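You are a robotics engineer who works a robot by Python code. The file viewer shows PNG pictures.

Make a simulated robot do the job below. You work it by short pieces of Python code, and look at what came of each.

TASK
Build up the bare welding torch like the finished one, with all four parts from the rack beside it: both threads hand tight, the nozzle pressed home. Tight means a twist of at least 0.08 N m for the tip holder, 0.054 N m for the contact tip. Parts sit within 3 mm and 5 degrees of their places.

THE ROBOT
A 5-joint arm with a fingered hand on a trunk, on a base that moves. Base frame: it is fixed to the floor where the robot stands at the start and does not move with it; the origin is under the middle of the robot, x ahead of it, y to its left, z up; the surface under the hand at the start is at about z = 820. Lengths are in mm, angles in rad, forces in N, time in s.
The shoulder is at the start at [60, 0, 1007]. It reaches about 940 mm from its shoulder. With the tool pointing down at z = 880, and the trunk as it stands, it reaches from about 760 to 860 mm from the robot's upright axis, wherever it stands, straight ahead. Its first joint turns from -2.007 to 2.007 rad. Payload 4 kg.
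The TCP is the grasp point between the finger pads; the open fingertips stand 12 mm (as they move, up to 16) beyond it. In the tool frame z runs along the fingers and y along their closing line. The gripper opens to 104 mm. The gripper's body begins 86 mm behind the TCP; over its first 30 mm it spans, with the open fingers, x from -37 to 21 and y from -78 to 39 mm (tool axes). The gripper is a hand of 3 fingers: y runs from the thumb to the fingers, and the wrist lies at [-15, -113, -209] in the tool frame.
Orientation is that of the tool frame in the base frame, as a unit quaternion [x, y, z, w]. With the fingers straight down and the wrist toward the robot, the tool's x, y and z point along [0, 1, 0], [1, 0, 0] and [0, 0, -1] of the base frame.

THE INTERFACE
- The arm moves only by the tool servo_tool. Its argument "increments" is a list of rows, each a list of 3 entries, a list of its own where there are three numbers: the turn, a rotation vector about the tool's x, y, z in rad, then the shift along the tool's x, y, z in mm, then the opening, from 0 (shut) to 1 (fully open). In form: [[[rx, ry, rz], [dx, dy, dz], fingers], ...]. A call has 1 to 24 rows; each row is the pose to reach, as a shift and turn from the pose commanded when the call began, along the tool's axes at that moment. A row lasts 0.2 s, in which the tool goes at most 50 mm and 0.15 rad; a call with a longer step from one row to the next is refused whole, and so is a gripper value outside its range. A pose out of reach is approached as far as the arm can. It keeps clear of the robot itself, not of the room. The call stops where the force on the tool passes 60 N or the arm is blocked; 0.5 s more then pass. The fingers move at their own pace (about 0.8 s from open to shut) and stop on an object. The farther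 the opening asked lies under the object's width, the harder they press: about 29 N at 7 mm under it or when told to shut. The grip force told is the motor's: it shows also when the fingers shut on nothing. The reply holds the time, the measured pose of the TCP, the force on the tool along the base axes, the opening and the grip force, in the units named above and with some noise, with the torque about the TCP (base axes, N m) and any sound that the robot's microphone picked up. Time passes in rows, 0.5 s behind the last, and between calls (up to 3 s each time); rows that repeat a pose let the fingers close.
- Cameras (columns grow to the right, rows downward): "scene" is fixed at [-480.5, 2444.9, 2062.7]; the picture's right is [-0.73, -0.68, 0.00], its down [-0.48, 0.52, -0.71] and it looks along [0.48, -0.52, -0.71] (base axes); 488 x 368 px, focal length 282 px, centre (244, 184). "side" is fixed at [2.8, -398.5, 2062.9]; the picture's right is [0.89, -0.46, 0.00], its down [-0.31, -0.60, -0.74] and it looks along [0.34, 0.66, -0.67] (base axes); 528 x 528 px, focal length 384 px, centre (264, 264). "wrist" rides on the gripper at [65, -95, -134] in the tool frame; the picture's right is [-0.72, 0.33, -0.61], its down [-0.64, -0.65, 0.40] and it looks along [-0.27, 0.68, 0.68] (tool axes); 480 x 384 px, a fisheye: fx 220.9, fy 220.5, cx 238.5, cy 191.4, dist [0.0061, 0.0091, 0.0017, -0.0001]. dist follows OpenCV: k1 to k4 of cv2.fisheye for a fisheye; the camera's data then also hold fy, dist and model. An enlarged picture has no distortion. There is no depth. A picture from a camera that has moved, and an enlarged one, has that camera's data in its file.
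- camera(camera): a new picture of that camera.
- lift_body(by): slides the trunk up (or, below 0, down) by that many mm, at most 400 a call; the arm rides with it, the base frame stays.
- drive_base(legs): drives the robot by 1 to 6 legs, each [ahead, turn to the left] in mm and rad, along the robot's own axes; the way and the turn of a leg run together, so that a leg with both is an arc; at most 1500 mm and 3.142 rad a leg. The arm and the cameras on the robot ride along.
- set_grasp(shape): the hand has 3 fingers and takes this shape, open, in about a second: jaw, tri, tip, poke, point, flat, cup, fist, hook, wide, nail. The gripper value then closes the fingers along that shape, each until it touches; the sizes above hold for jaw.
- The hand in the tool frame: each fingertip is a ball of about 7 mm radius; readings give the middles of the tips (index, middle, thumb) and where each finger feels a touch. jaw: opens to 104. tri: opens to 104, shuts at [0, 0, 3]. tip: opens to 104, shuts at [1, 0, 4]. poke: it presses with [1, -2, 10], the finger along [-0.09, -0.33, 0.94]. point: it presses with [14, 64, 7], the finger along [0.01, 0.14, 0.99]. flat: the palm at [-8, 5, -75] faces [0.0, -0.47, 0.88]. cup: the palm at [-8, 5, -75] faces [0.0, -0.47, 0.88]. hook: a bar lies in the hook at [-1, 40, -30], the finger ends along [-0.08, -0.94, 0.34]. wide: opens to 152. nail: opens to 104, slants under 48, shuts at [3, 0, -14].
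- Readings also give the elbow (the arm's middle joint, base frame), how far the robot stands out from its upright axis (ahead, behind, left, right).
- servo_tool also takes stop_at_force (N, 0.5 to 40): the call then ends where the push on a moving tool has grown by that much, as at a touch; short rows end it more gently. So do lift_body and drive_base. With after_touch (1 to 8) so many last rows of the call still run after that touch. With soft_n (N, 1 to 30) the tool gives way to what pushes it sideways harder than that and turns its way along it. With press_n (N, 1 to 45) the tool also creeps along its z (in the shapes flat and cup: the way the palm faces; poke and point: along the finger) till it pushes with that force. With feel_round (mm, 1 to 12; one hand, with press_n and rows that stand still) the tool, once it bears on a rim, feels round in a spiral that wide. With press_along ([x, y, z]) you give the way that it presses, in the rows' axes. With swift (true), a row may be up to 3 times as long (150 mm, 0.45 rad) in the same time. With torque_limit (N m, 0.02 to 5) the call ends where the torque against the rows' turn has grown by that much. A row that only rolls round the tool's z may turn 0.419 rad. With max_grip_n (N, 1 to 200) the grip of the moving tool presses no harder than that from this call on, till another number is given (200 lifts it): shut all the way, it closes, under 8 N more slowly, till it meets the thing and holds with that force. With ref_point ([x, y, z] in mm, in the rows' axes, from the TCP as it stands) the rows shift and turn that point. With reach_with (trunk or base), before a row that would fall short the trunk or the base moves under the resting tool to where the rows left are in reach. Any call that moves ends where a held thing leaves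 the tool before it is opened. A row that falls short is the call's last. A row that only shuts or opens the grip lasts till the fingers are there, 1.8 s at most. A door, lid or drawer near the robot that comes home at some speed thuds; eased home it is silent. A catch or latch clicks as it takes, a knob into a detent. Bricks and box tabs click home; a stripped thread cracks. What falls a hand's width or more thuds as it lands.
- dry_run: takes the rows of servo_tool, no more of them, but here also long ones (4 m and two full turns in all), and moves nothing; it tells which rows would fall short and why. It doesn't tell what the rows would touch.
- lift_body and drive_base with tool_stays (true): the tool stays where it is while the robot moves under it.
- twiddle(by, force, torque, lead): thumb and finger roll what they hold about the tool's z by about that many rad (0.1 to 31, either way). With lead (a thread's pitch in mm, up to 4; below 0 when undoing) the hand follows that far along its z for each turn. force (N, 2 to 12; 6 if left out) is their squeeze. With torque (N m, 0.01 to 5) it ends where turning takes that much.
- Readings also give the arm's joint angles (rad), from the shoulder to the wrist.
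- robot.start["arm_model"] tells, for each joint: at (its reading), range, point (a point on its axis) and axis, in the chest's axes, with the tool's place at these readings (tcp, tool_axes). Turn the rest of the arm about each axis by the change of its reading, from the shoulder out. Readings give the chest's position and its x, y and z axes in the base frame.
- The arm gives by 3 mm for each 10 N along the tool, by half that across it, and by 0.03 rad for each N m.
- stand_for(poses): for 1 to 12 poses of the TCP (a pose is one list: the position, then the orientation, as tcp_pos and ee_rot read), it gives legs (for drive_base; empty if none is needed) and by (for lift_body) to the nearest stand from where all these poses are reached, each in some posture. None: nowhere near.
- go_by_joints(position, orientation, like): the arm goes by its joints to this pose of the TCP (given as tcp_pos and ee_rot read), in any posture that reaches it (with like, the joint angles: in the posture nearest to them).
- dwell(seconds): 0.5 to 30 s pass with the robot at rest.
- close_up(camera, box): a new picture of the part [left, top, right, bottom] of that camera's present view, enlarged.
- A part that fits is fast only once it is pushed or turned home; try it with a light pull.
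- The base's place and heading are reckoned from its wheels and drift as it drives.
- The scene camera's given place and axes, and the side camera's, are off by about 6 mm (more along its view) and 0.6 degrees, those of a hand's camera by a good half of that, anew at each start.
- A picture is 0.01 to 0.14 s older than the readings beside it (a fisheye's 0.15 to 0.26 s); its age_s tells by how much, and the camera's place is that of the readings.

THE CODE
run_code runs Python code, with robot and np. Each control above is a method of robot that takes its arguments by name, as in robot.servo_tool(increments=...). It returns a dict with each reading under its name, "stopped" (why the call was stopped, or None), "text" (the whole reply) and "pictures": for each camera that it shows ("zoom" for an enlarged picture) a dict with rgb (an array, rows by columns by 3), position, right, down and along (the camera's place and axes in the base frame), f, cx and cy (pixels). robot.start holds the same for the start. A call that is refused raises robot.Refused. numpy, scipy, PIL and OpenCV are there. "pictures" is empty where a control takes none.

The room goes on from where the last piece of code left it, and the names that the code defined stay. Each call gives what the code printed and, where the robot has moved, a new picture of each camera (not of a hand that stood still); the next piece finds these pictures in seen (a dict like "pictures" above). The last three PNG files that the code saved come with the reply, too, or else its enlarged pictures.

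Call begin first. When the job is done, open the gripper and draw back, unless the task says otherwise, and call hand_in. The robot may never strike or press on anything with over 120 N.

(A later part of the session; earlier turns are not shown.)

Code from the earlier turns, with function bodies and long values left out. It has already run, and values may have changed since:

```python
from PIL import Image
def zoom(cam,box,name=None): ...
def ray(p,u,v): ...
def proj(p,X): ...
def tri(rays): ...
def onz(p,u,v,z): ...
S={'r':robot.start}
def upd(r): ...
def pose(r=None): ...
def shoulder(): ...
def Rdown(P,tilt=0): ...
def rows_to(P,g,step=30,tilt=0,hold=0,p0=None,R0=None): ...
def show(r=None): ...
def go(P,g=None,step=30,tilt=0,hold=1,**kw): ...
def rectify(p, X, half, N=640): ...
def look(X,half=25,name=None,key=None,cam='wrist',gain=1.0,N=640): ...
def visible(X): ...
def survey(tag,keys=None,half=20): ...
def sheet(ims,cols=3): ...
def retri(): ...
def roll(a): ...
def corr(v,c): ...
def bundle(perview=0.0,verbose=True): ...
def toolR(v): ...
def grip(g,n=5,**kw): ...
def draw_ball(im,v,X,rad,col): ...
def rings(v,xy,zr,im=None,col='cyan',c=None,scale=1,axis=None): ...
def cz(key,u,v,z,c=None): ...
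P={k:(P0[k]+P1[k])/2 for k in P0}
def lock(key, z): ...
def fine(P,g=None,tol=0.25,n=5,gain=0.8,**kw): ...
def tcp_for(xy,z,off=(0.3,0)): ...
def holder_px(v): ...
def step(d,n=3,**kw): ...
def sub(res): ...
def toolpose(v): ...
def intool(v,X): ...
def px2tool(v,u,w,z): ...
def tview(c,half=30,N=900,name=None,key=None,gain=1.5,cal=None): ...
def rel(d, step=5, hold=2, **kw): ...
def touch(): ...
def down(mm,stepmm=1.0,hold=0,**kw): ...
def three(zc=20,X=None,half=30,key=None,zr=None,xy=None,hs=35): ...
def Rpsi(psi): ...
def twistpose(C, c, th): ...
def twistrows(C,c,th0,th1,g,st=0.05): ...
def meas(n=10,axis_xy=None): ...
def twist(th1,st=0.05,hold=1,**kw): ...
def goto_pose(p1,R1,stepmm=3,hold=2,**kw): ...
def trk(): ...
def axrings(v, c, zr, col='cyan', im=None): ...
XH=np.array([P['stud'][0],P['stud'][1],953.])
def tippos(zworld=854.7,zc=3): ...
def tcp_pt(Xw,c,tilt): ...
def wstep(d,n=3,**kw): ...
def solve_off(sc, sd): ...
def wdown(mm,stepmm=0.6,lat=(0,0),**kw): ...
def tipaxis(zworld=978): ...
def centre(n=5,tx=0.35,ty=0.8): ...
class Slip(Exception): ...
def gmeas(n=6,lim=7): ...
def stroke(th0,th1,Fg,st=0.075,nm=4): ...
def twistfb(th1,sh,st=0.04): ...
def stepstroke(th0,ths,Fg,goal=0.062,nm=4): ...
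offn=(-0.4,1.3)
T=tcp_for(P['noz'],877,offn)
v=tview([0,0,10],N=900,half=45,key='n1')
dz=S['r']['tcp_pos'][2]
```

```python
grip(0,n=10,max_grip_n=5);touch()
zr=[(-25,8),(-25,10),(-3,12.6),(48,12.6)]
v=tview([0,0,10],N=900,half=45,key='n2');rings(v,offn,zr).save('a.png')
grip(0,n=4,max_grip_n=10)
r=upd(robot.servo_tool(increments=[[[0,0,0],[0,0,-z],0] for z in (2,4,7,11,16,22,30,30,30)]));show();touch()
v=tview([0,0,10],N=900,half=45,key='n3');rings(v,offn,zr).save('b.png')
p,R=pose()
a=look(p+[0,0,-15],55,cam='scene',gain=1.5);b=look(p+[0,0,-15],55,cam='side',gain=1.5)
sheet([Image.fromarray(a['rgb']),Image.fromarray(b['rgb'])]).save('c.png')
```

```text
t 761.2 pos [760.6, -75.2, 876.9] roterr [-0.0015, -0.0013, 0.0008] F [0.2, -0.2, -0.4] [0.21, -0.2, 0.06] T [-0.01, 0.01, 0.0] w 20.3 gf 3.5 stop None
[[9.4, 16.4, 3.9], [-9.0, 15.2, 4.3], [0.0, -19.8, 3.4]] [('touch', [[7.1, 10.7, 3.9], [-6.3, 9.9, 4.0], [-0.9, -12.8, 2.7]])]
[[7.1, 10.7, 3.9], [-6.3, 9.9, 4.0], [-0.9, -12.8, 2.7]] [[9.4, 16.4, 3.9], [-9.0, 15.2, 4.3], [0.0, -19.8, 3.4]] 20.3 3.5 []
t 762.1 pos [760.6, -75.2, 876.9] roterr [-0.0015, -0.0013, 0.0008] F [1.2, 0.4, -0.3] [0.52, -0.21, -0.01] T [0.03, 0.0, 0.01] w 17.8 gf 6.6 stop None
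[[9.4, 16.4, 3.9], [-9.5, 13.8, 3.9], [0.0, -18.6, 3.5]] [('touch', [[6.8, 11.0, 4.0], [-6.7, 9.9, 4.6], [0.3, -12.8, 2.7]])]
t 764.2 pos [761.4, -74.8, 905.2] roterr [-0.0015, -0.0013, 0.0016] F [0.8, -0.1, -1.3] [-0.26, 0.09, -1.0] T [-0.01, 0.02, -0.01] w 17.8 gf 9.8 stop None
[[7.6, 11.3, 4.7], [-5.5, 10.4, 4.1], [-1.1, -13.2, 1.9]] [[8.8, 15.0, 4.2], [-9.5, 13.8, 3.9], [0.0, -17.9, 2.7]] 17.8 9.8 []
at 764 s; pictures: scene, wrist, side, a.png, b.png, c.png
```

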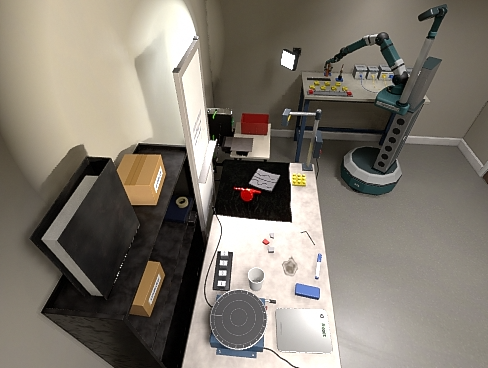

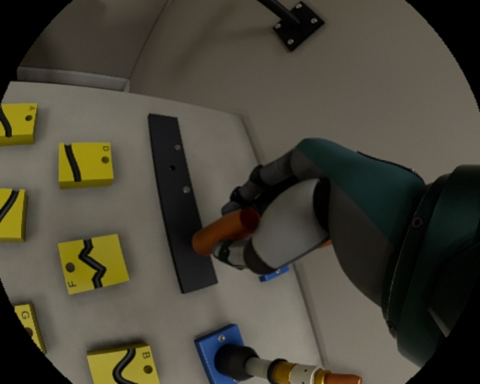

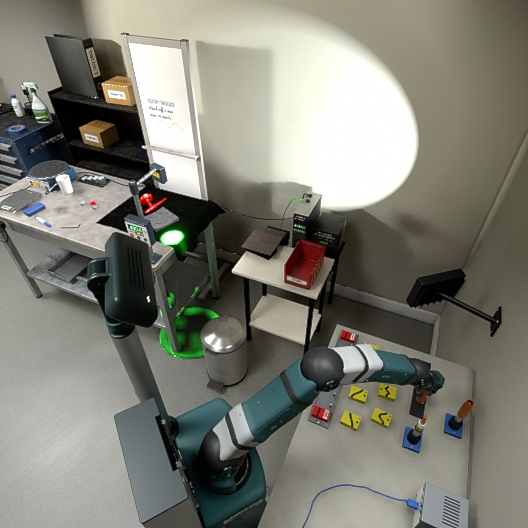

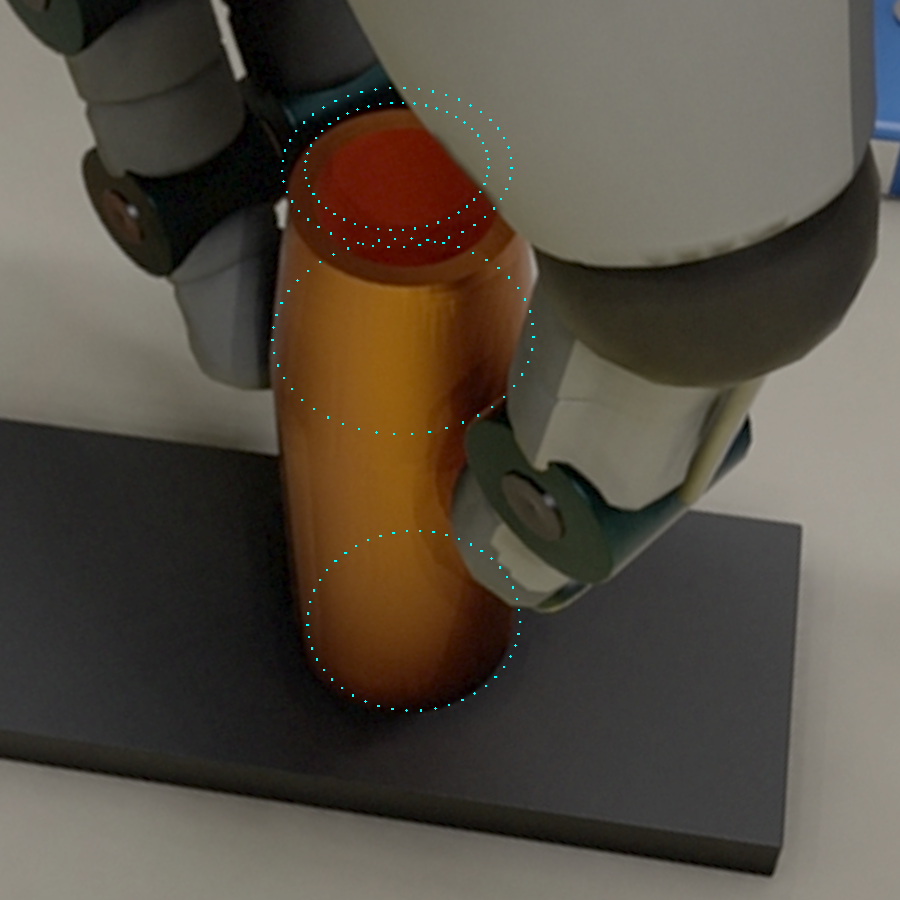

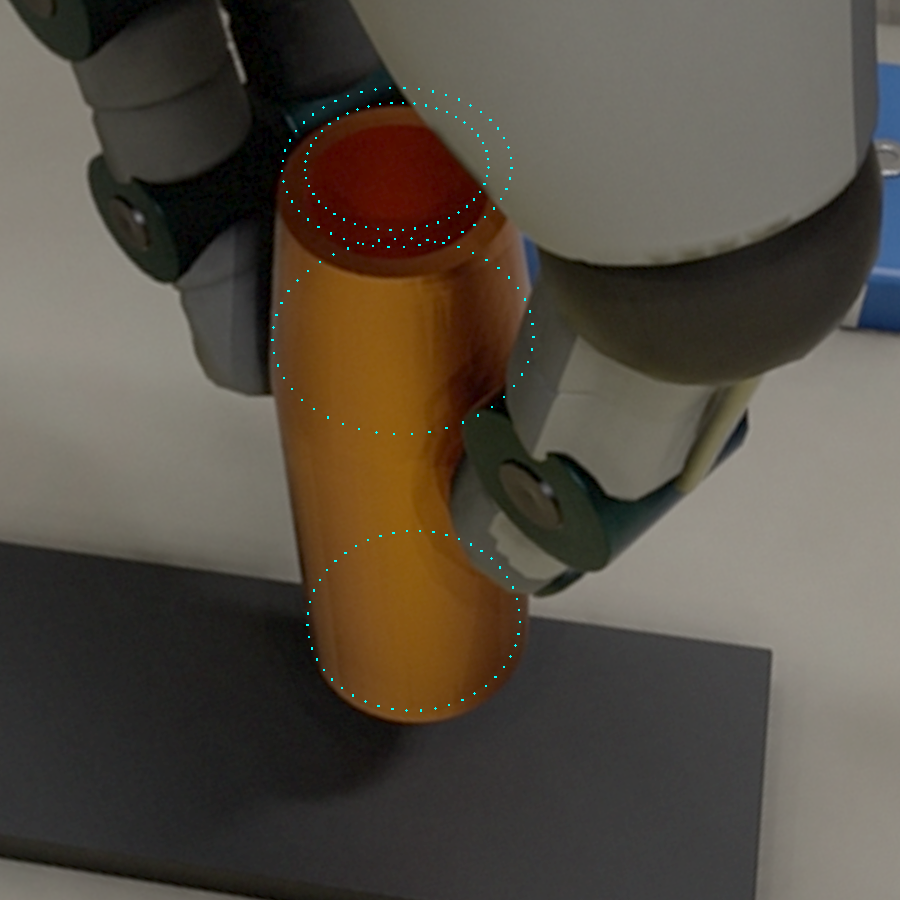

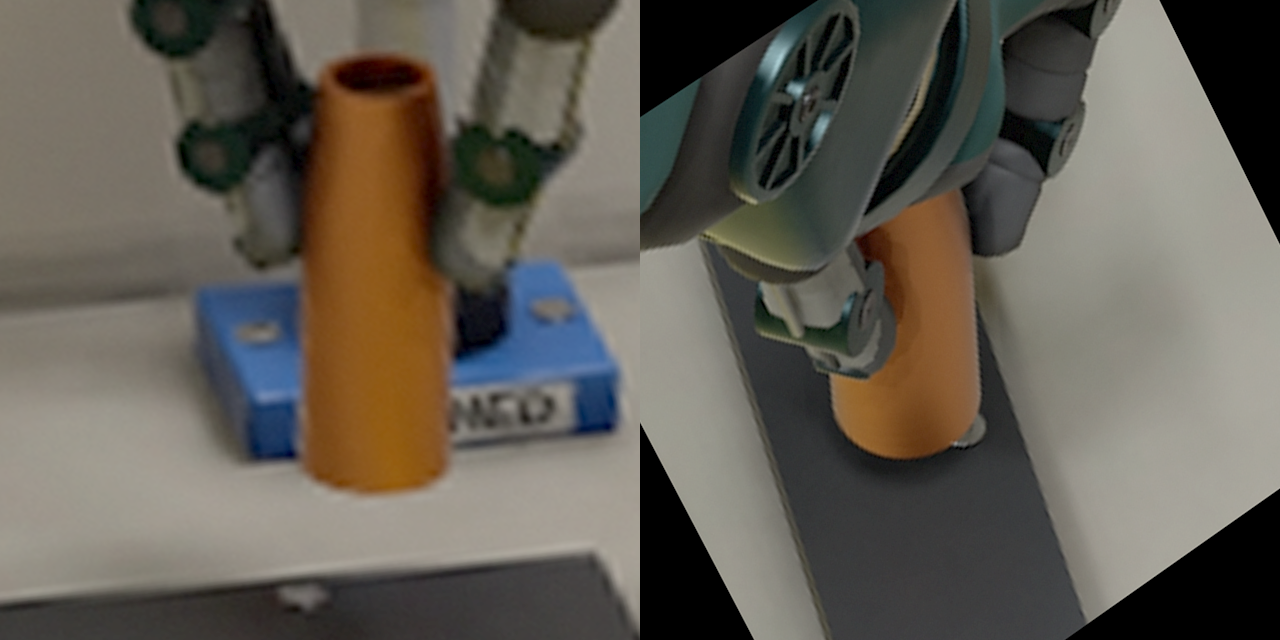

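```python
nb=np.array([-0.4,-0.2,48.5])
go((761,-75,1045),step=20)
p1,R1=twistpose(np.array([P['stud'][0]-0.5,P['stud'][1],996.]),nb,0.03)
goto_pose(p1,R1,stepmm=18);touch()
p1,R1=twistpose(np.array([P['stud'][0]-0.5,P['stud'][1],983.]),nb,0.03)
goto_pose(p1,R1,stepmm=5,stop_at_force=3);touch()
three(key='n4',zc=45,X=np.array([P['stud'][0]-3,P['stud'][1]-3,985]),half=55,hs=50)
```

```text
t 766.0 pos [761.2, -75.7, 1046.1] roterr [-0.0015, -0.0013, 0.0002] F [-0.4, -0.7, -1.3] None T [0.01, 0.03, 0.01] w 17.6 gf 10.2 stop None
t 768.3 pos [660.1, -155.9, 1043.2] roterr [-0.0047, 0.0164, 0.023] F [-0.1, 0.4, -1.5] [-0.43, -0.22, -1.15] T [0.0, 0.0, -0.03] w 17.7 gf 10.2 stop None
[[5.9, 10.7, 4.1], [-6.0, 10.0, 4.7], [-0.7, -12.5, 1.6]] [[8.2, 15.1, 3.6], [-9.5, 13.8, 3.9], [0.6, -18.5, 2.6]] 17.7 10.2 []
t 769.7 pos [661.5, -155.2, 1032.6] roterr [0.0041, 0.018, 0.0276] F [0.5, -0.4, -1.3] [-0.09, 0.08, -1.01] T [0.02, 0.02, 0.0] w 17.7 gf 10.2 stop None
[[6.3, 10.3, 3.8], [-6.0, 9.9, 4.2], [-2.1, -14.5, 1.8]] [[8.2, 15.1, 3.6], [-9.5, 13.8, 3.9], [-0.9, -19.2, 2.9]] 17.7 10.2 []
at 770 s; pictures: scene, wrist, side, a.png, b.png
```

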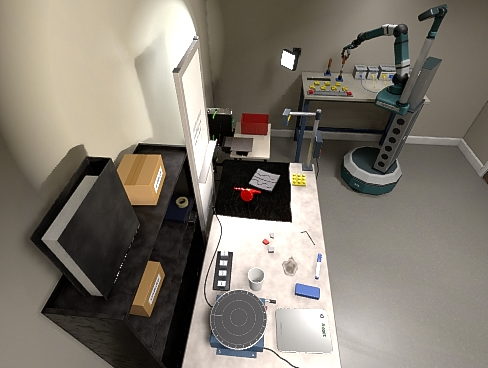

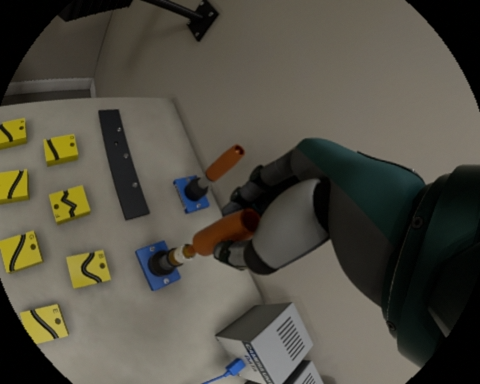

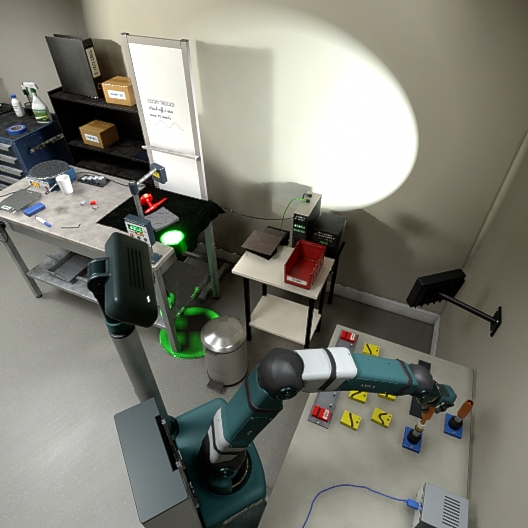

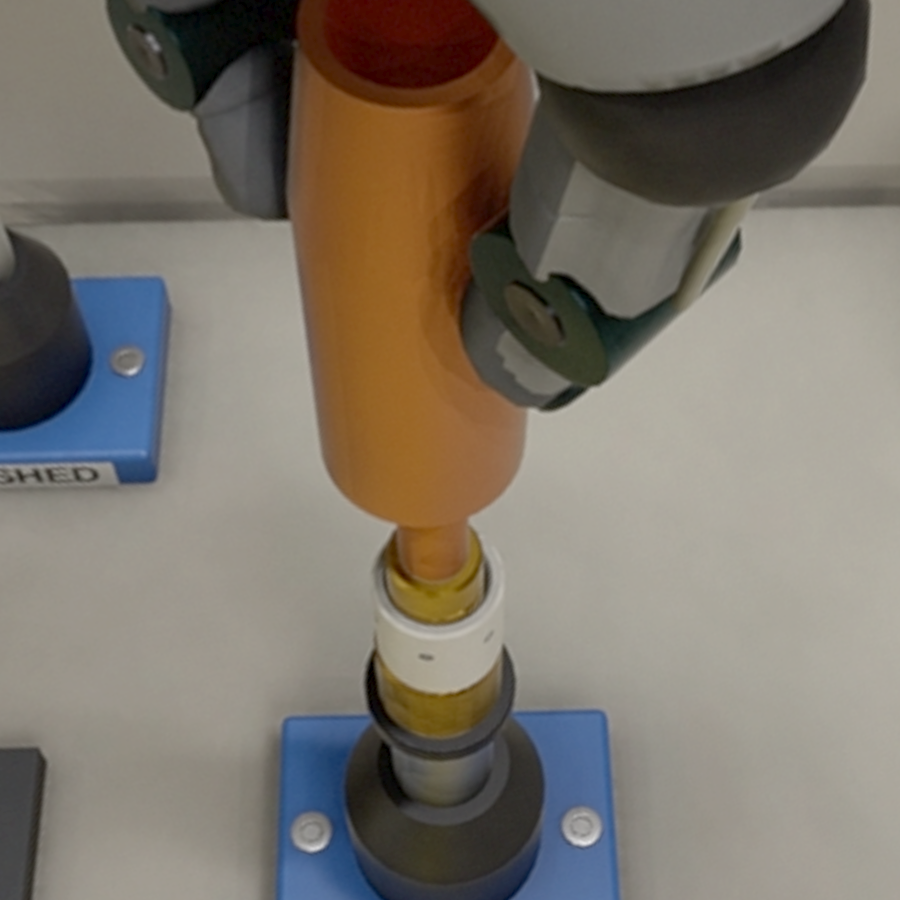

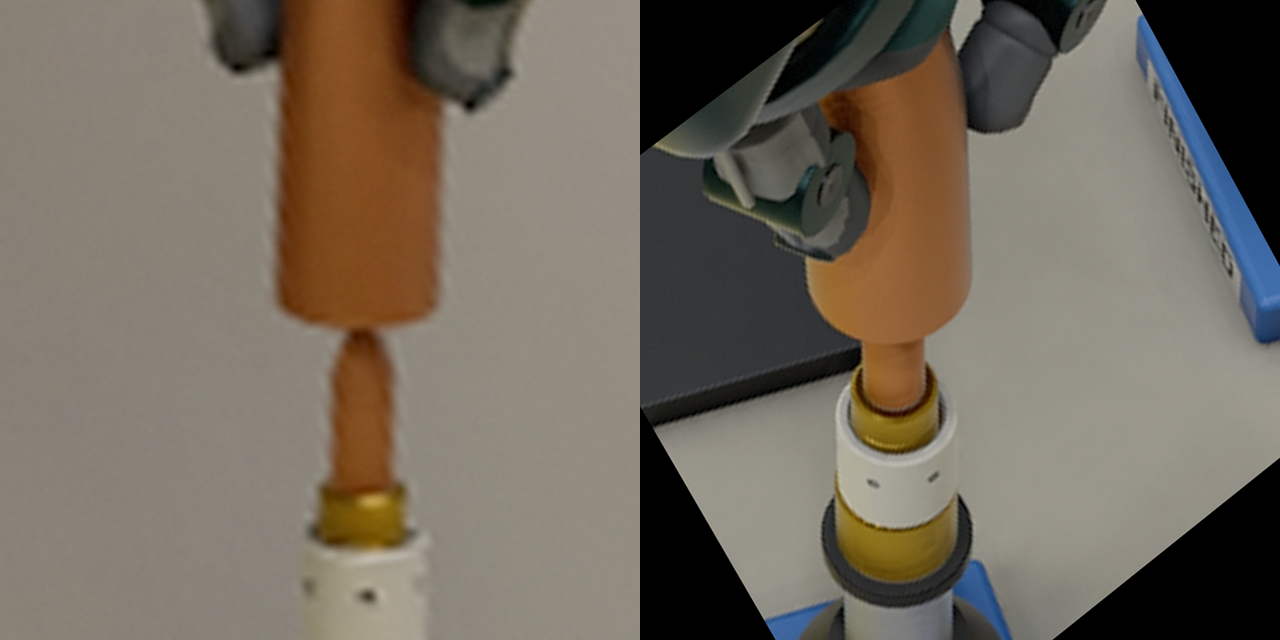

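```python
d=solve_off(-0.9,-0.85);print(d)
wstep((-d[0],-d[1],-3))
wdown(31,2.6,stop_at_force=3)
upd(step((0,0,0)))
three(key='n5',zc=45,X=np.array([P['stud'][0]-4,P['stud'][1]-5,950]),half=40,hs=30)
```

```text
[0.51 1.09]
t 770.4 pos [661.4, -156.5, 1030.2] roterr [0.0041, 0.018, 0.0255] F [-0.9, 0.2, -1.4] [0.04, 0.48, -1.33] T [0.0, 0.03, 0.02] w 17.7 gf 9.5 stop None
t 773.1 pos [660.1, -156.9, 997.8] roterr [0.0041, 0.018, 0.0241] F [0.2, -0.1, -0.7] None T [-0.03, 0.0, 0.0] w 17.7 gf 9.7 stop None
[[5.6, 11.3, 4.3], [-5.3, 10.4, 3.9], [-0.6, -14.3, 3.3]] [[8.2, 15.1, 3.6], [-9.5, 13.8, 3.9], [0.0, -18.7, 2.4]] 17.7 9.7 []
at 774 s; pictures: scene, wrist, side, a.png, b.png
```

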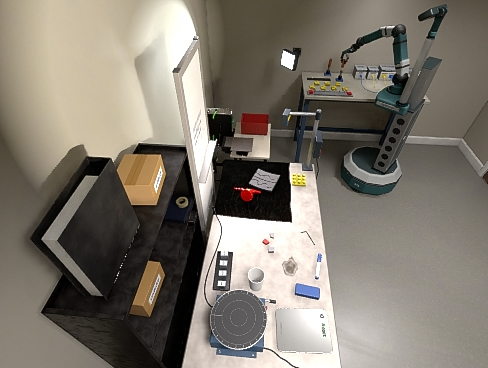

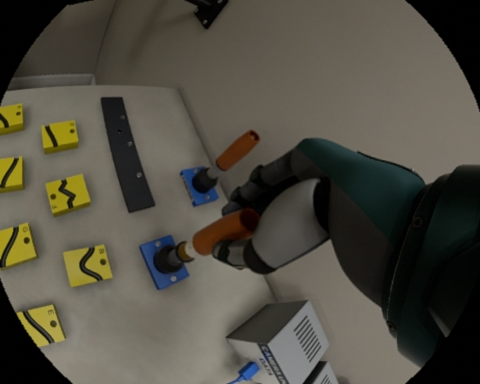

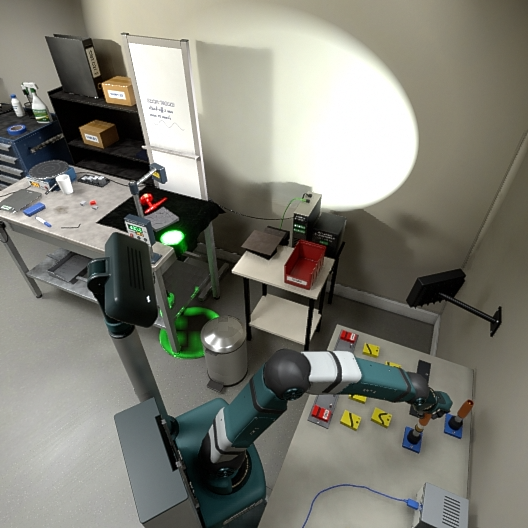

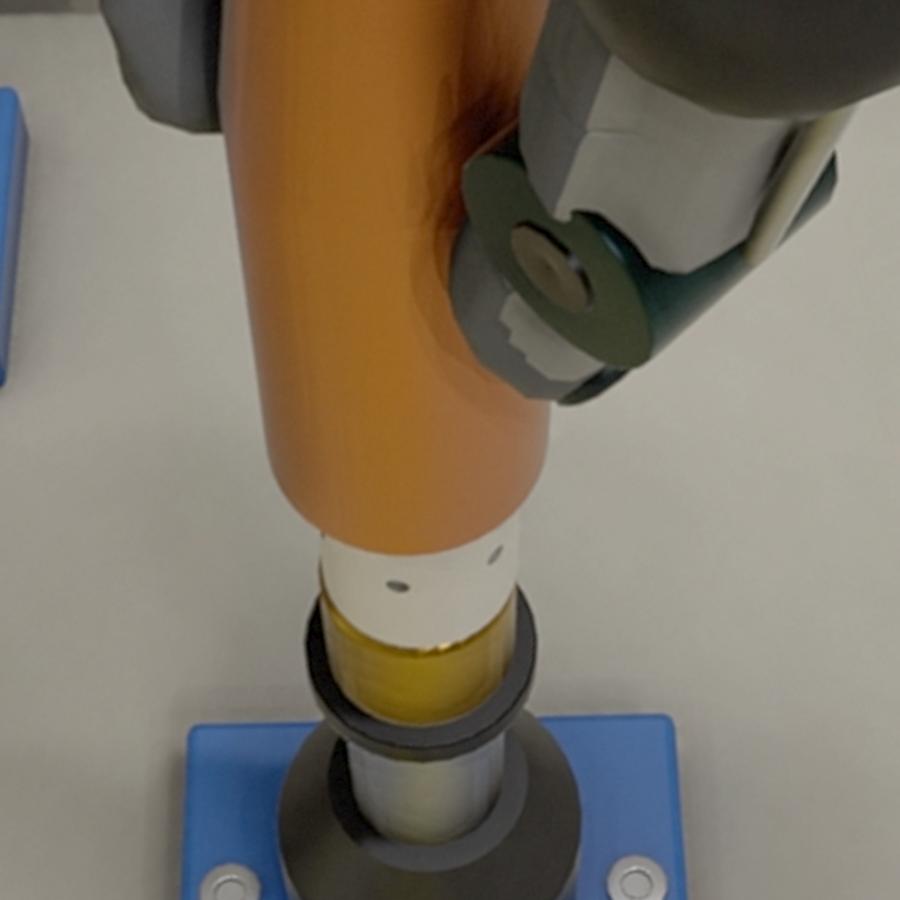

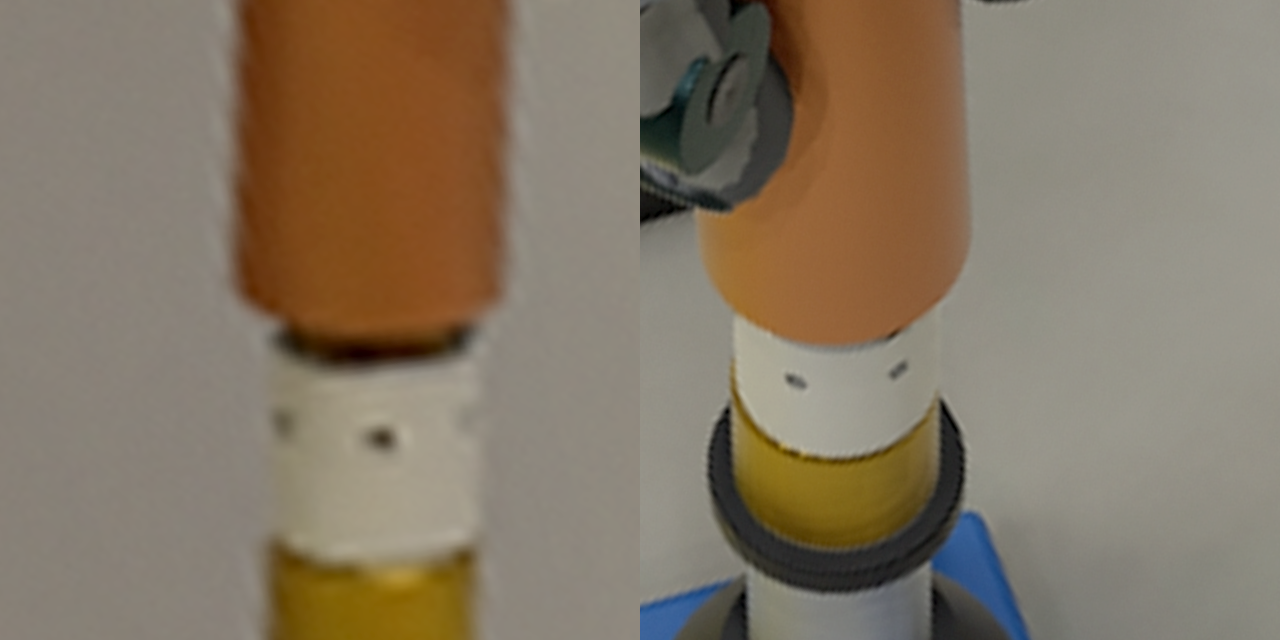

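```python
wdown(12,0.8,lat=(-0.5,-0.4),stop_at_force=3)
if not S['r']['stopped']: wdown(24,1.2,stop_at_force=4)
meas(2)
three(key='n6',zc=45,X=np.array([P['stud'][0]-4,P['stud'][1]-5,935]),half=40,hs=40)
```

```text
t 777.1 pos [660.0, -157.7, 986.6] roterr [0.0025, 0.0168, 0.0228] F [0.6, 0.0, -1.6] None T [-0.02, 0.01, 0.0] w 17.7 gf 9.5 stop None
[[6.4, 10.8, 4.1], [-5.7, 10.4, 2.7], [-1.1, -14.1, 3.9]] [[8.2, 15.1, 3.6], [-9.5, 13.8, 3.9], [0.0, -18.7, 2.4]] 17.7 9.5 []
t 781.6 pos [658.6, -157.8, 966.4] roterr [0.0025, 0.0168, 0.0236] F [-0.3, 0.4, -0.1] None T [0.03, -0.04, 0.01] w 17.8 gf 10.4 stop stopped in row 20: the force on the tool changed by as much as was asked; the commanded pose now lies on the row's line, as far along as the tool got
[[5.4, 10.6, 3.6], [-5.9, 9.6, 4.1], [-1.0, -13.6, 3.1]] [[8.2, 15.1, 3.6], [-9.5, 13.8, 3.9], [0.0, -18.7, 2.4]] 17.8 10.4 []
T axis -0.015 (sd 0.004) Txy [0.01, -0.03] F [0.04 0.01 0.47] roll 0.028 gf 9.7 tips [8.2, 15.1, 3.6] [0.0, -18.7, 2.4] touch [[6.2, 10.4, 4.2], [-5.7, 10.0, 3.9], [-1.7, -13.8, 2.6]]
at 783 s; pictures: scene, wrist, side, a.png, b.png
```

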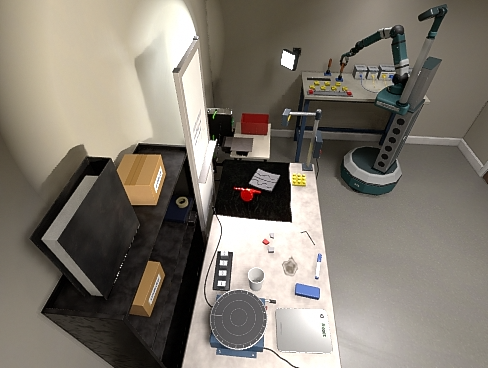

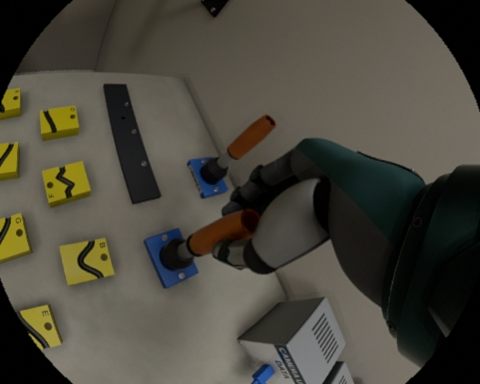

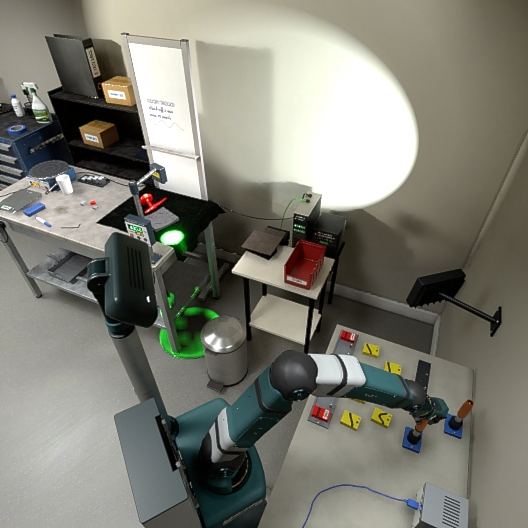

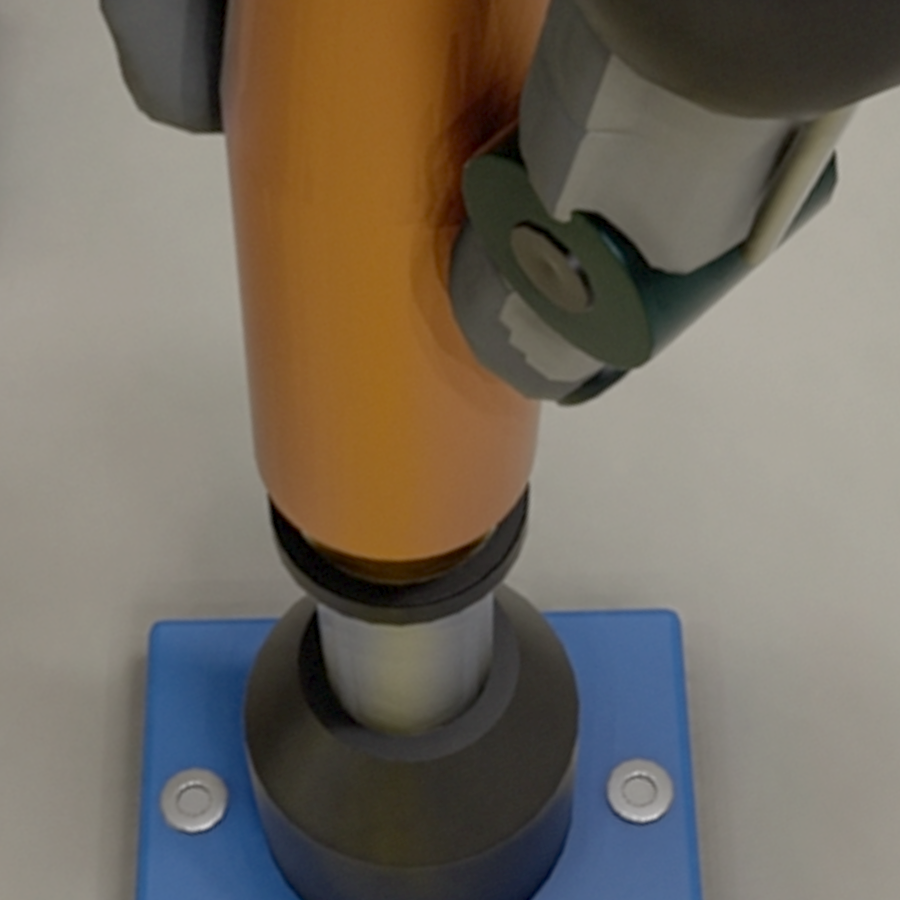

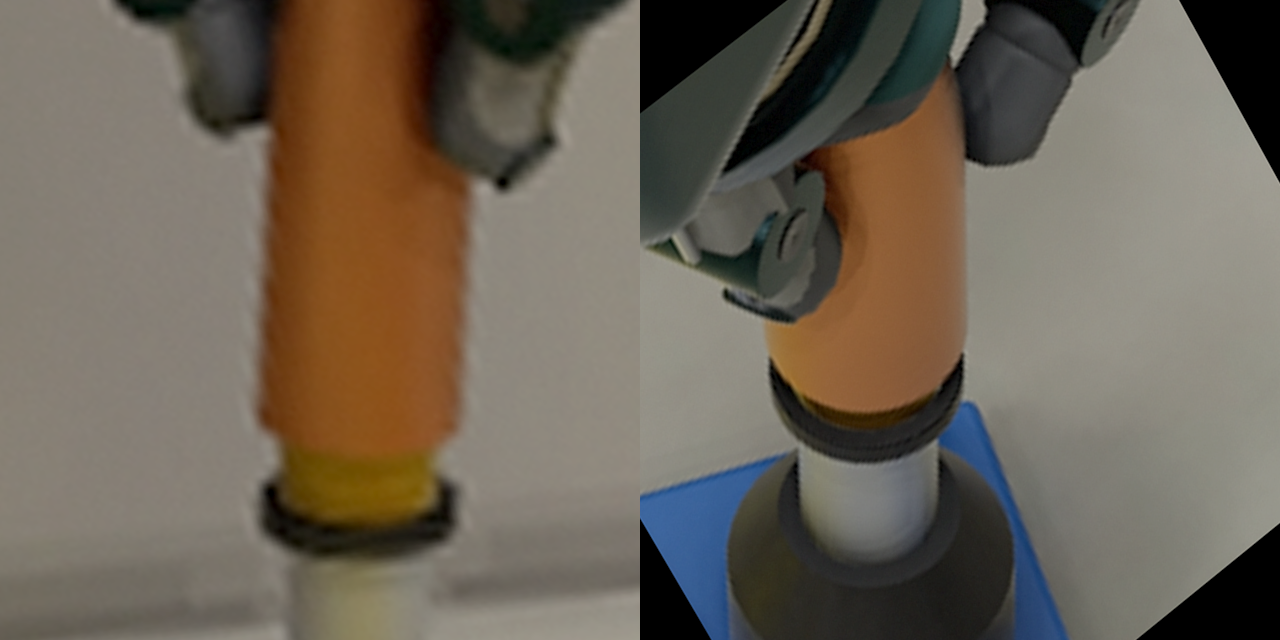

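```python
wstep((1.4,0.6,0));grip(0,n=4,max_grip_n=24);meas(3)
r=wdown(13,0.8,stop_at_force=15);print(r['text'].split('\n')[-2:])
meas(2)
three(key='n7',zc=45,X=np.array([P['stud'][0]-4,P['stud'][1]-5,935]),half=40,hs=40)
```

```text
t 783.3 pos [660.8, -154.7, 966.2] roterr [0.0041, 0.018, 0.028] F [-1.7, 0.6, 0.8] [-1.21, 0.04, 0.79] T [0.0, 0.01, 0.03] w 17.8 gf 9.5 stop None
t 784.2 pos [661.0, -155.1, 966.2] roterr [0.0041, 0.018, 0.0276] F [-0.7, -0.2, 0.8] [-0.85, -0.16, 0.42] T [-0.01, 0.01, 0.01] w 15.4 gf 23.7 stop None
[[8.8, 14.7, 4.2], [-9.5, 13.8, 3.9], [-1.0, -17.3, 1.9]] [('touch', [[7.2, 10.8, 4.5], [-6.5, 10.0, 4.9], [-0.8, -13.0, 3.5]])]
T axis -0.020 (sd 0.017) Txy [0.004, -0.005] F [-0.35 -0.11  0.53] roll 0.028 gf 24.1 tips [7.5, 15.0, 4.1] [-0.9, -17.1, 3.2] touch [[5.3, 11.6, 4.3], [-6.0, 9.6, 5.5], [-1.2, -12.9, 3.3]]
t 789.4 pos [661.7, -156.7, 960.1] roterr [-0.0031, 0.0176, 0.0237] F [-1.5, -0.6, 10.7] None T [0.0, 0.04, -0.02] w 15.4 gf 24.0 stop None
[[6.0, 10.6, 4.1], [-6.4, 10.8, 5.5], [-0.6, -12.5, 2.8]] [[7.5, 15.0, 4.1], [-9.5, 13.8, 3.9], [-0.9, -17.1, 3.2]] 15.4 24.0 []
['chest position: [33.5, 0.3, 1065.7]', 'chest axes: [[1.0, 0.0029, 0.001], [-0.0029, 1.0, -0.0003], [-0.001, 0.0003, 1.0]]']
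T axis -0.015 (sd 0.011) Txy [-0.001, 0.001] F [-1.33  0.42 11.04] roll 0.028 gf 24.4 tips [7.5, 15.0, 4.1] [-0.9, -17.1, 3.2] touch [[5.6, 11.6, 4.4], [-5.5, 9.7, 4.9], [-1.5, -13.5, 3.6]]
at 790 s; pictures: scene, wrist, side, a.png, b.png
```

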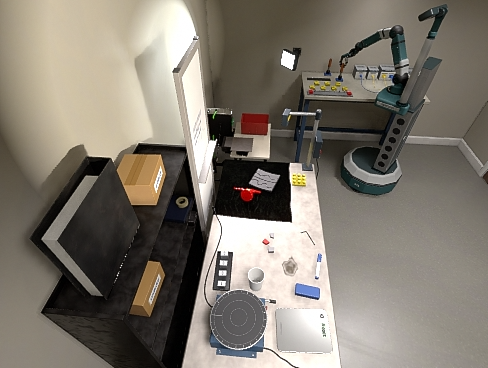

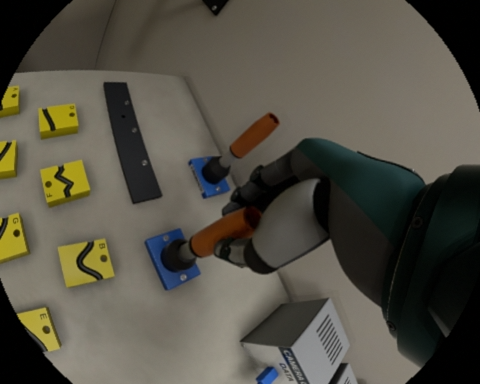

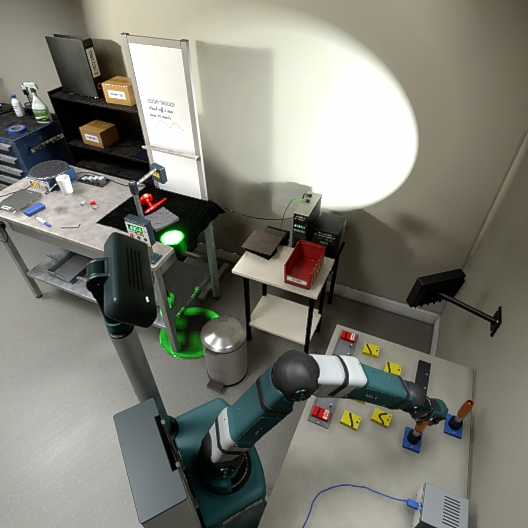

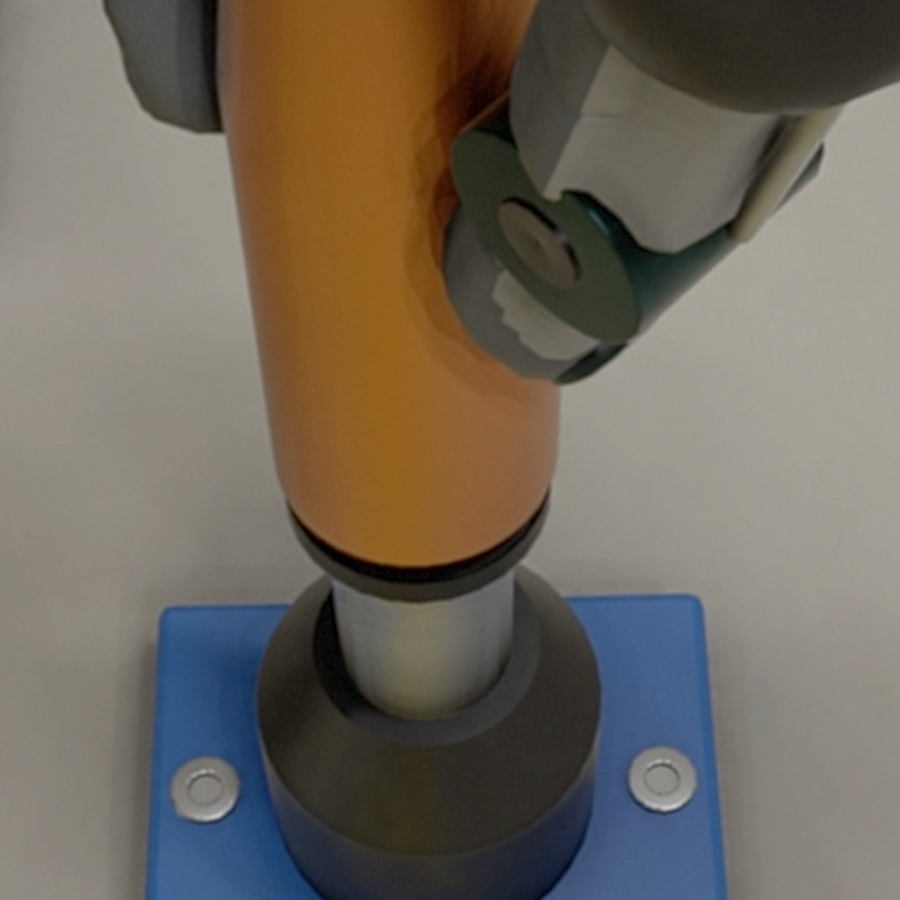

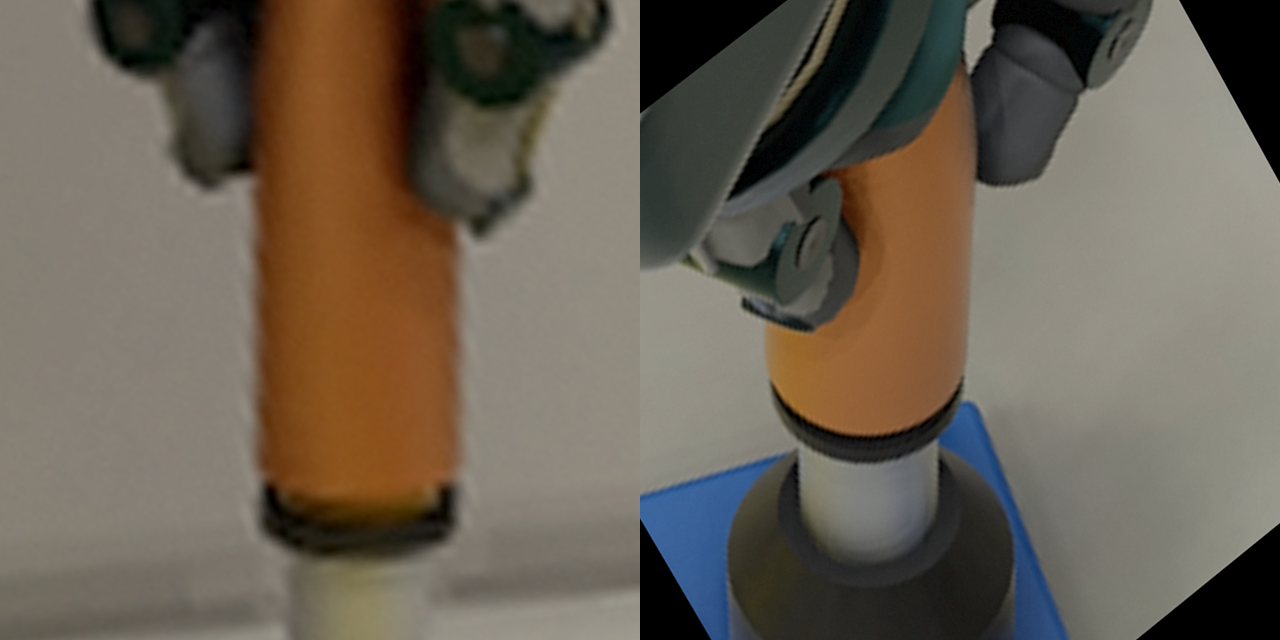

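```python
for i in range(3):
    r=wdown(4,0.8,lat=(-0.2,0.9) if i==0 else (0,0),stop_at_force=12)
    print([l for l in r['text'].split('\n') if any(w in l for w in('sound','click','thud','hear'))])
    T,Fm=meas(1)
    if r['stopped'] or Fm[2]>24: break
three(key='n8',zc=45,X=np.array([P['stud'][0]-4,P['stud'][1]-5,935]),half=40,hs=40)
```

```text
t 791.7 pos [661.8, -157.2, 954.3] roterr [-0.0047, 0.0164, 0.0232] F [-0.5, -1.6, 10.1] None T [-0.11, -0.03, -0.02] w 15.4 gf 24.0 stop None
[[6.5, 11.8, 4.1], [-6.1, 10.0, 5.9], [-0.9, -13.1, 3.2]] [[7.5, 15.0, 4.1], [-9.5, 13.8, 3.9], [-0.9, -17.1, 3.2]] 15.4 24.0 ['heard: snap']
['heard: snap']
T axis 0.009 (sd 0.000) Txy [-0.04, -0.047] F [-0.78 -1.15 10.65] roll 0.03 gf 23.7 tips [7.5, 15.0, 4.1] [-0.9, -17.1, 3.2] touch [[5.8, 10.7, 3.5], [-6.6, 10.1, 6.0], [-0.6, -13.2, 2.7]]
t 793.4 pos [661.5, -156.5, 955.3] roterr [-0.0071, 0.0196, 0.0229] F [-1.0, -0.5, 16.5] None T [-0.07, -0.02, -0.01] w 15.4 gf 24.4 stop None
[[6.1, 11.0, 4.2], [-5.6, 9.6, 6.3], [-0.8, -13.2, 3.2]] [[7.5, 14.2, 3.7], [-9.3, 13.3, 4.1], [-1.3, -17.7, 3.2]] 15.4 24.4 []
[]
T axis -0.041 (sd 0.000) Txy [-0.084, -0.049] F [-0.89 -0.85 16.78] roll 0.028 gf 23.7 tips [7.5, 14.2, 3.7] [0.0, -18.5, 2.8] touch [[7.2, 11.5, 4.5], [-4.4, 10.1, 8.8], [0.2, -12.8, 2.9]]
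t 795.1 pos [662.3, -155.9, 952.4] roterr [-0.0119, 0.0161, 0.0283] F [-0.5, -2.5, 21.5] None T [-0.05, -0.06, -0.02] w 15.5 gf 24.4 stop None
[[7.7, 9.7, 4.1], [-5.1, 9.7, 7.1], [0.3, -13.3, 3.2]] [[9.6, 13.4, 3.5], [-7.6, 13.2, 3.6], [0.0, -18.5, 2.8]] 15.5 24.4 []
[]
T axis -0.061 (sd 0.000) Txy [-0.061, -0.08] F [-0.78 -2.12 21.19] roll 0.028 gf 24.4 tips [9.6, 13.4, 3.5] [0.0, -18.5, 2.8] touch [[8.6, 10.2, 3.8], [-5.2, 8.6, 7.3], [-0.1, -14.4, 2.4]]
at 796 s; pictures: scene, wrist, side, a.png, b.png
```

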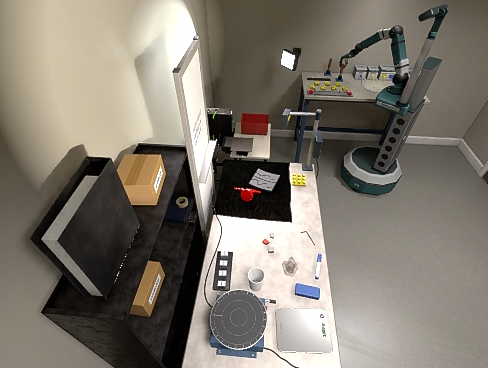

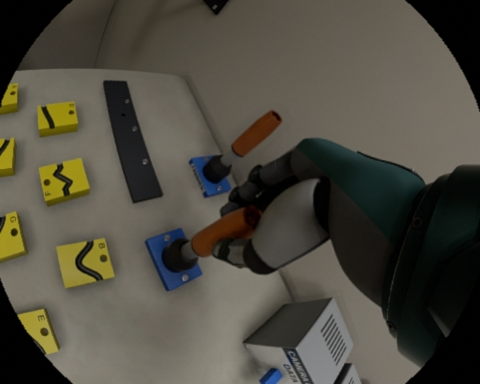

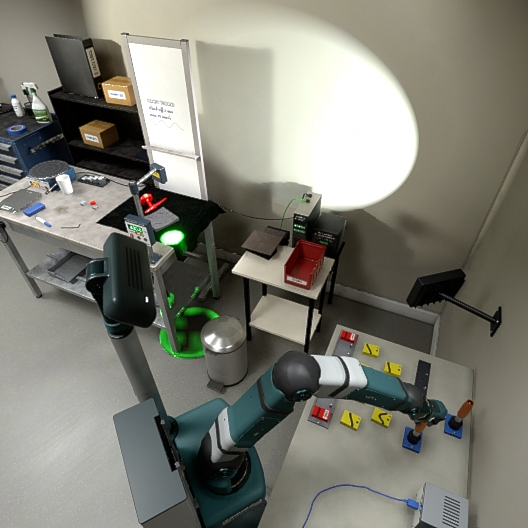

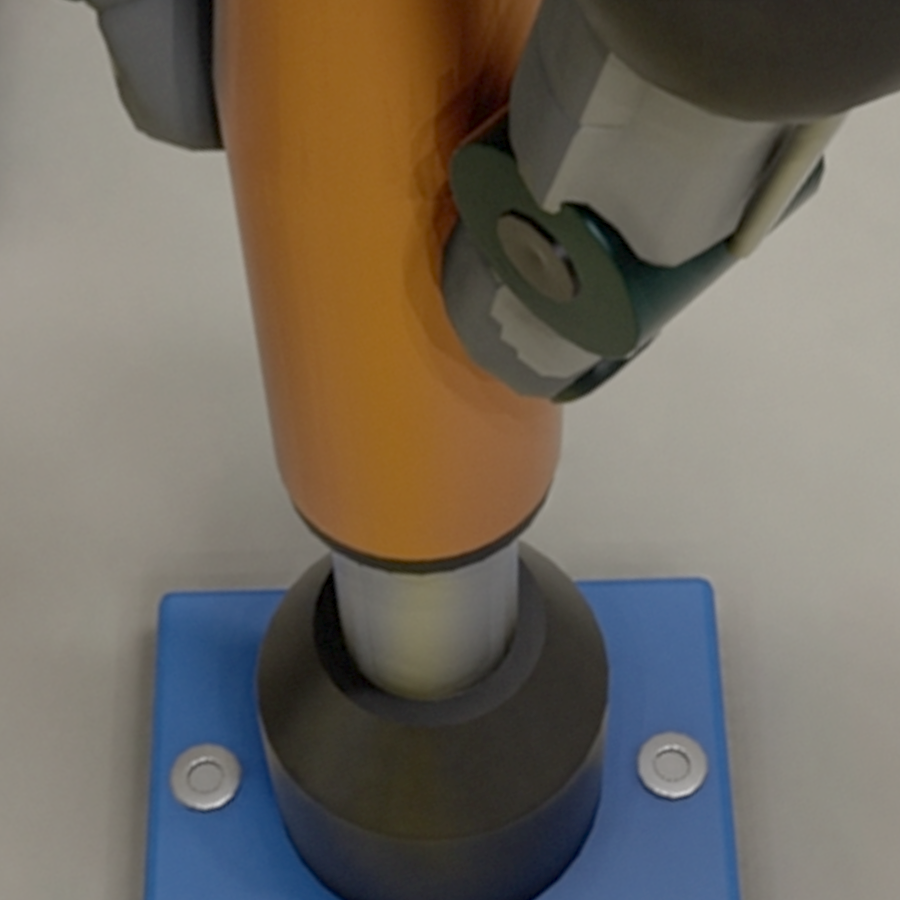

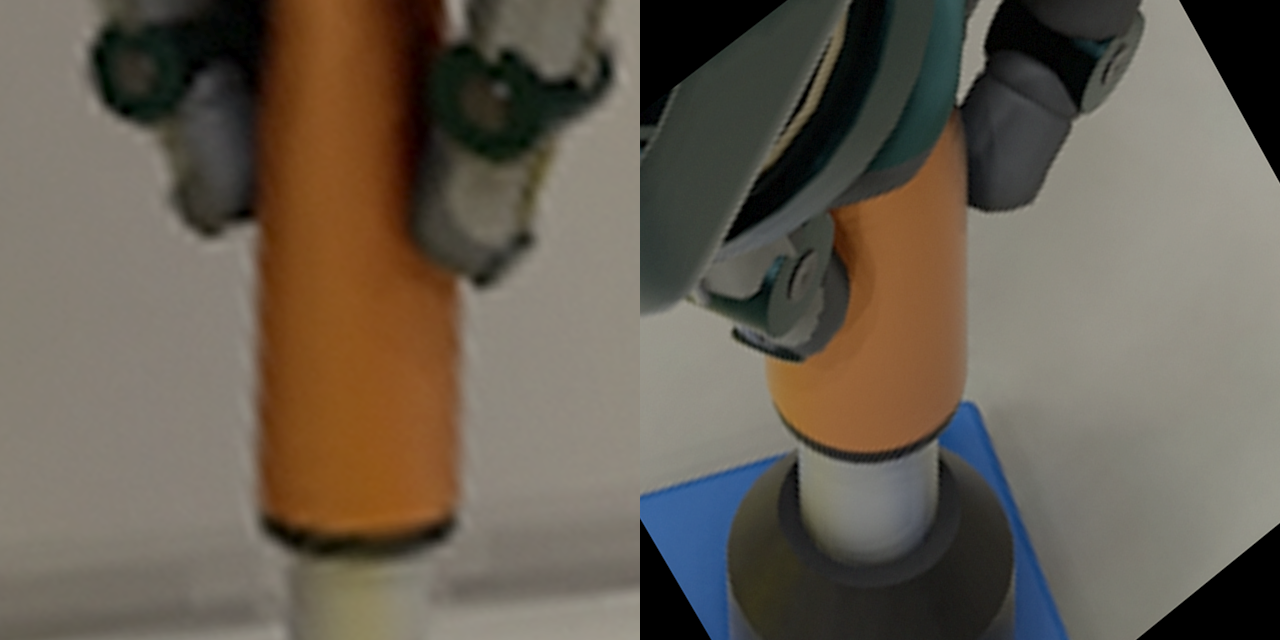

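```python
def fz(): return upd(robot.dwell(seconds=0.6))['mean force'][2]
for i in range(14):
    f=fz();print(f,S['r']['tcp_pos'])
    if f<-2.0: break
    wstep((0,0,2.5 if f>8 else 1.0),n=2)
tview([0,0,45],half=40,name='c.png')
grip(0.46,n=6)
down(-55,6,stop_at_force=5)
three(key='n9',zc=60,X=np.array([P['stud'][0]-4,P['stud'][1]-5,945]),half=55,hs=55)
```

```text
21.06 [662.3, -155.9, 952.3]
t 796.7 pos [662.4, -155.9, 952.4] roterr [-0.0103, 0.0172, 0.0282] F [-2.3, -2.3, 17.6] None T [-0.01, -0.08, 0.01] w 15.4 gf 23.7 stop None
17.7 [662.4, -155.9, 952.4]
t 797.8 pos [662.0, -155.8, 952.7] roterr [-0.0075, 0.0168, 0.0258] F [1.4, -2.0, 14.0] None T [-0.06, -0.1, -0.03] w 15.2 gf 24.0 stop None
13.73 [662.0, -155.8, 952.7]
t 798.9 pos [662.1, -155.8, 952.8] roterr [-0.0059, 0.018, 0.026] F [-1.0, -1.7, 9.9] None T [-0.06, -0.07, -0.04] w 15.1 gf 24.0 stop None
9.96 [662.1, -155.8, 952.8]
t 800.0 pos [660.5, -156.2, 953.9] roterr [-0.0019, 0.016, 0.0231] F [-0.2, -1.9, 5.7] None T [-0.04, -0.07, -0.04] w 15.0 gf 23.9 stop None
4.69 [660.5, -156.2, 953.9]
t 801.1 pos [660.4, -156.2, 954.1] roterr [-0.0019, 0.016, 0.0235] F [-1.6, -1.6, 2.6] None T [-0.04, -0.1, -0.03] w 14.9 gf 23.8 stop None
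2.82 [660.4, -156.2, 954.1]
t 802.2 pos [660.4, -156.7, 954.0] roterr [-0.0019, 0.016, 0.023] F [-1.1, -3.9, 2.6] None T [-0.09, -0.04, -0.08] w 14.7 gf 23.7 stop None
2.55 [660.3, -156.8, 954.8]
t 803.3 pos [660.2, -156.8, 954.9] roterr [-0.0019, 0.016, 0.0223] F [1.6, -2.8, -0.3] None T [-0.08, -0.1, -0.03] w 14.6 gf 24.2 stop None
0.51 [660.2, -156.8, 954.9]
t 804.4 pos [660.3, -156.9, 955.1] roterr [-0.0019, 0.016, 0.022] F [0.8, -2.2, -1.6] None T [-0.07, -0.1, -0.08] w 14.5 gf 23.8 stop None
-1.32 [660.3, -156.9, 955.1]
t 805.7 pos [662.0, -156.9, 954.0] roterr [-0.0019, 0.016, 0.0232] F [2.7, -3.2, -4.3] None T [-0.06, -0.1, -0.09] w 14.4 gf 23.8 stop None
-4.12 [661.9, -157.3, 954.0]
t 809.4 pos [659.2, -157.8, 954.8] roterr [-0.0035, 0.0148, 0.021] F [1.3, 0.3, 0.4] [0.27, 0.34, 0.02] T [-0.01, 0.0, 0.0] w 48.5 gf 0.0 stop None
[[9.2, 31.9, 4.0], [-8.0, 30.7, 3.7], [-0.1, -32.4, 3.1]] []
t 812.0 pos [660.8, -158.1, 1010.7] roterr [-0.0019, 0.016, 0.0213] F [0.0, 0.0, -0.1] None T [-0.01, 0.02, -0.02] w 48.5 gf 0.0 stop None
None [[9.2, 31.9, 4.0], [-8.0, 30.7, 3.7], [-0.1, -32.4, 3.1]] 48.5 0.0 []
at 812 s; pictures: scene, wrist, side, c.png, a.png, b.png
```

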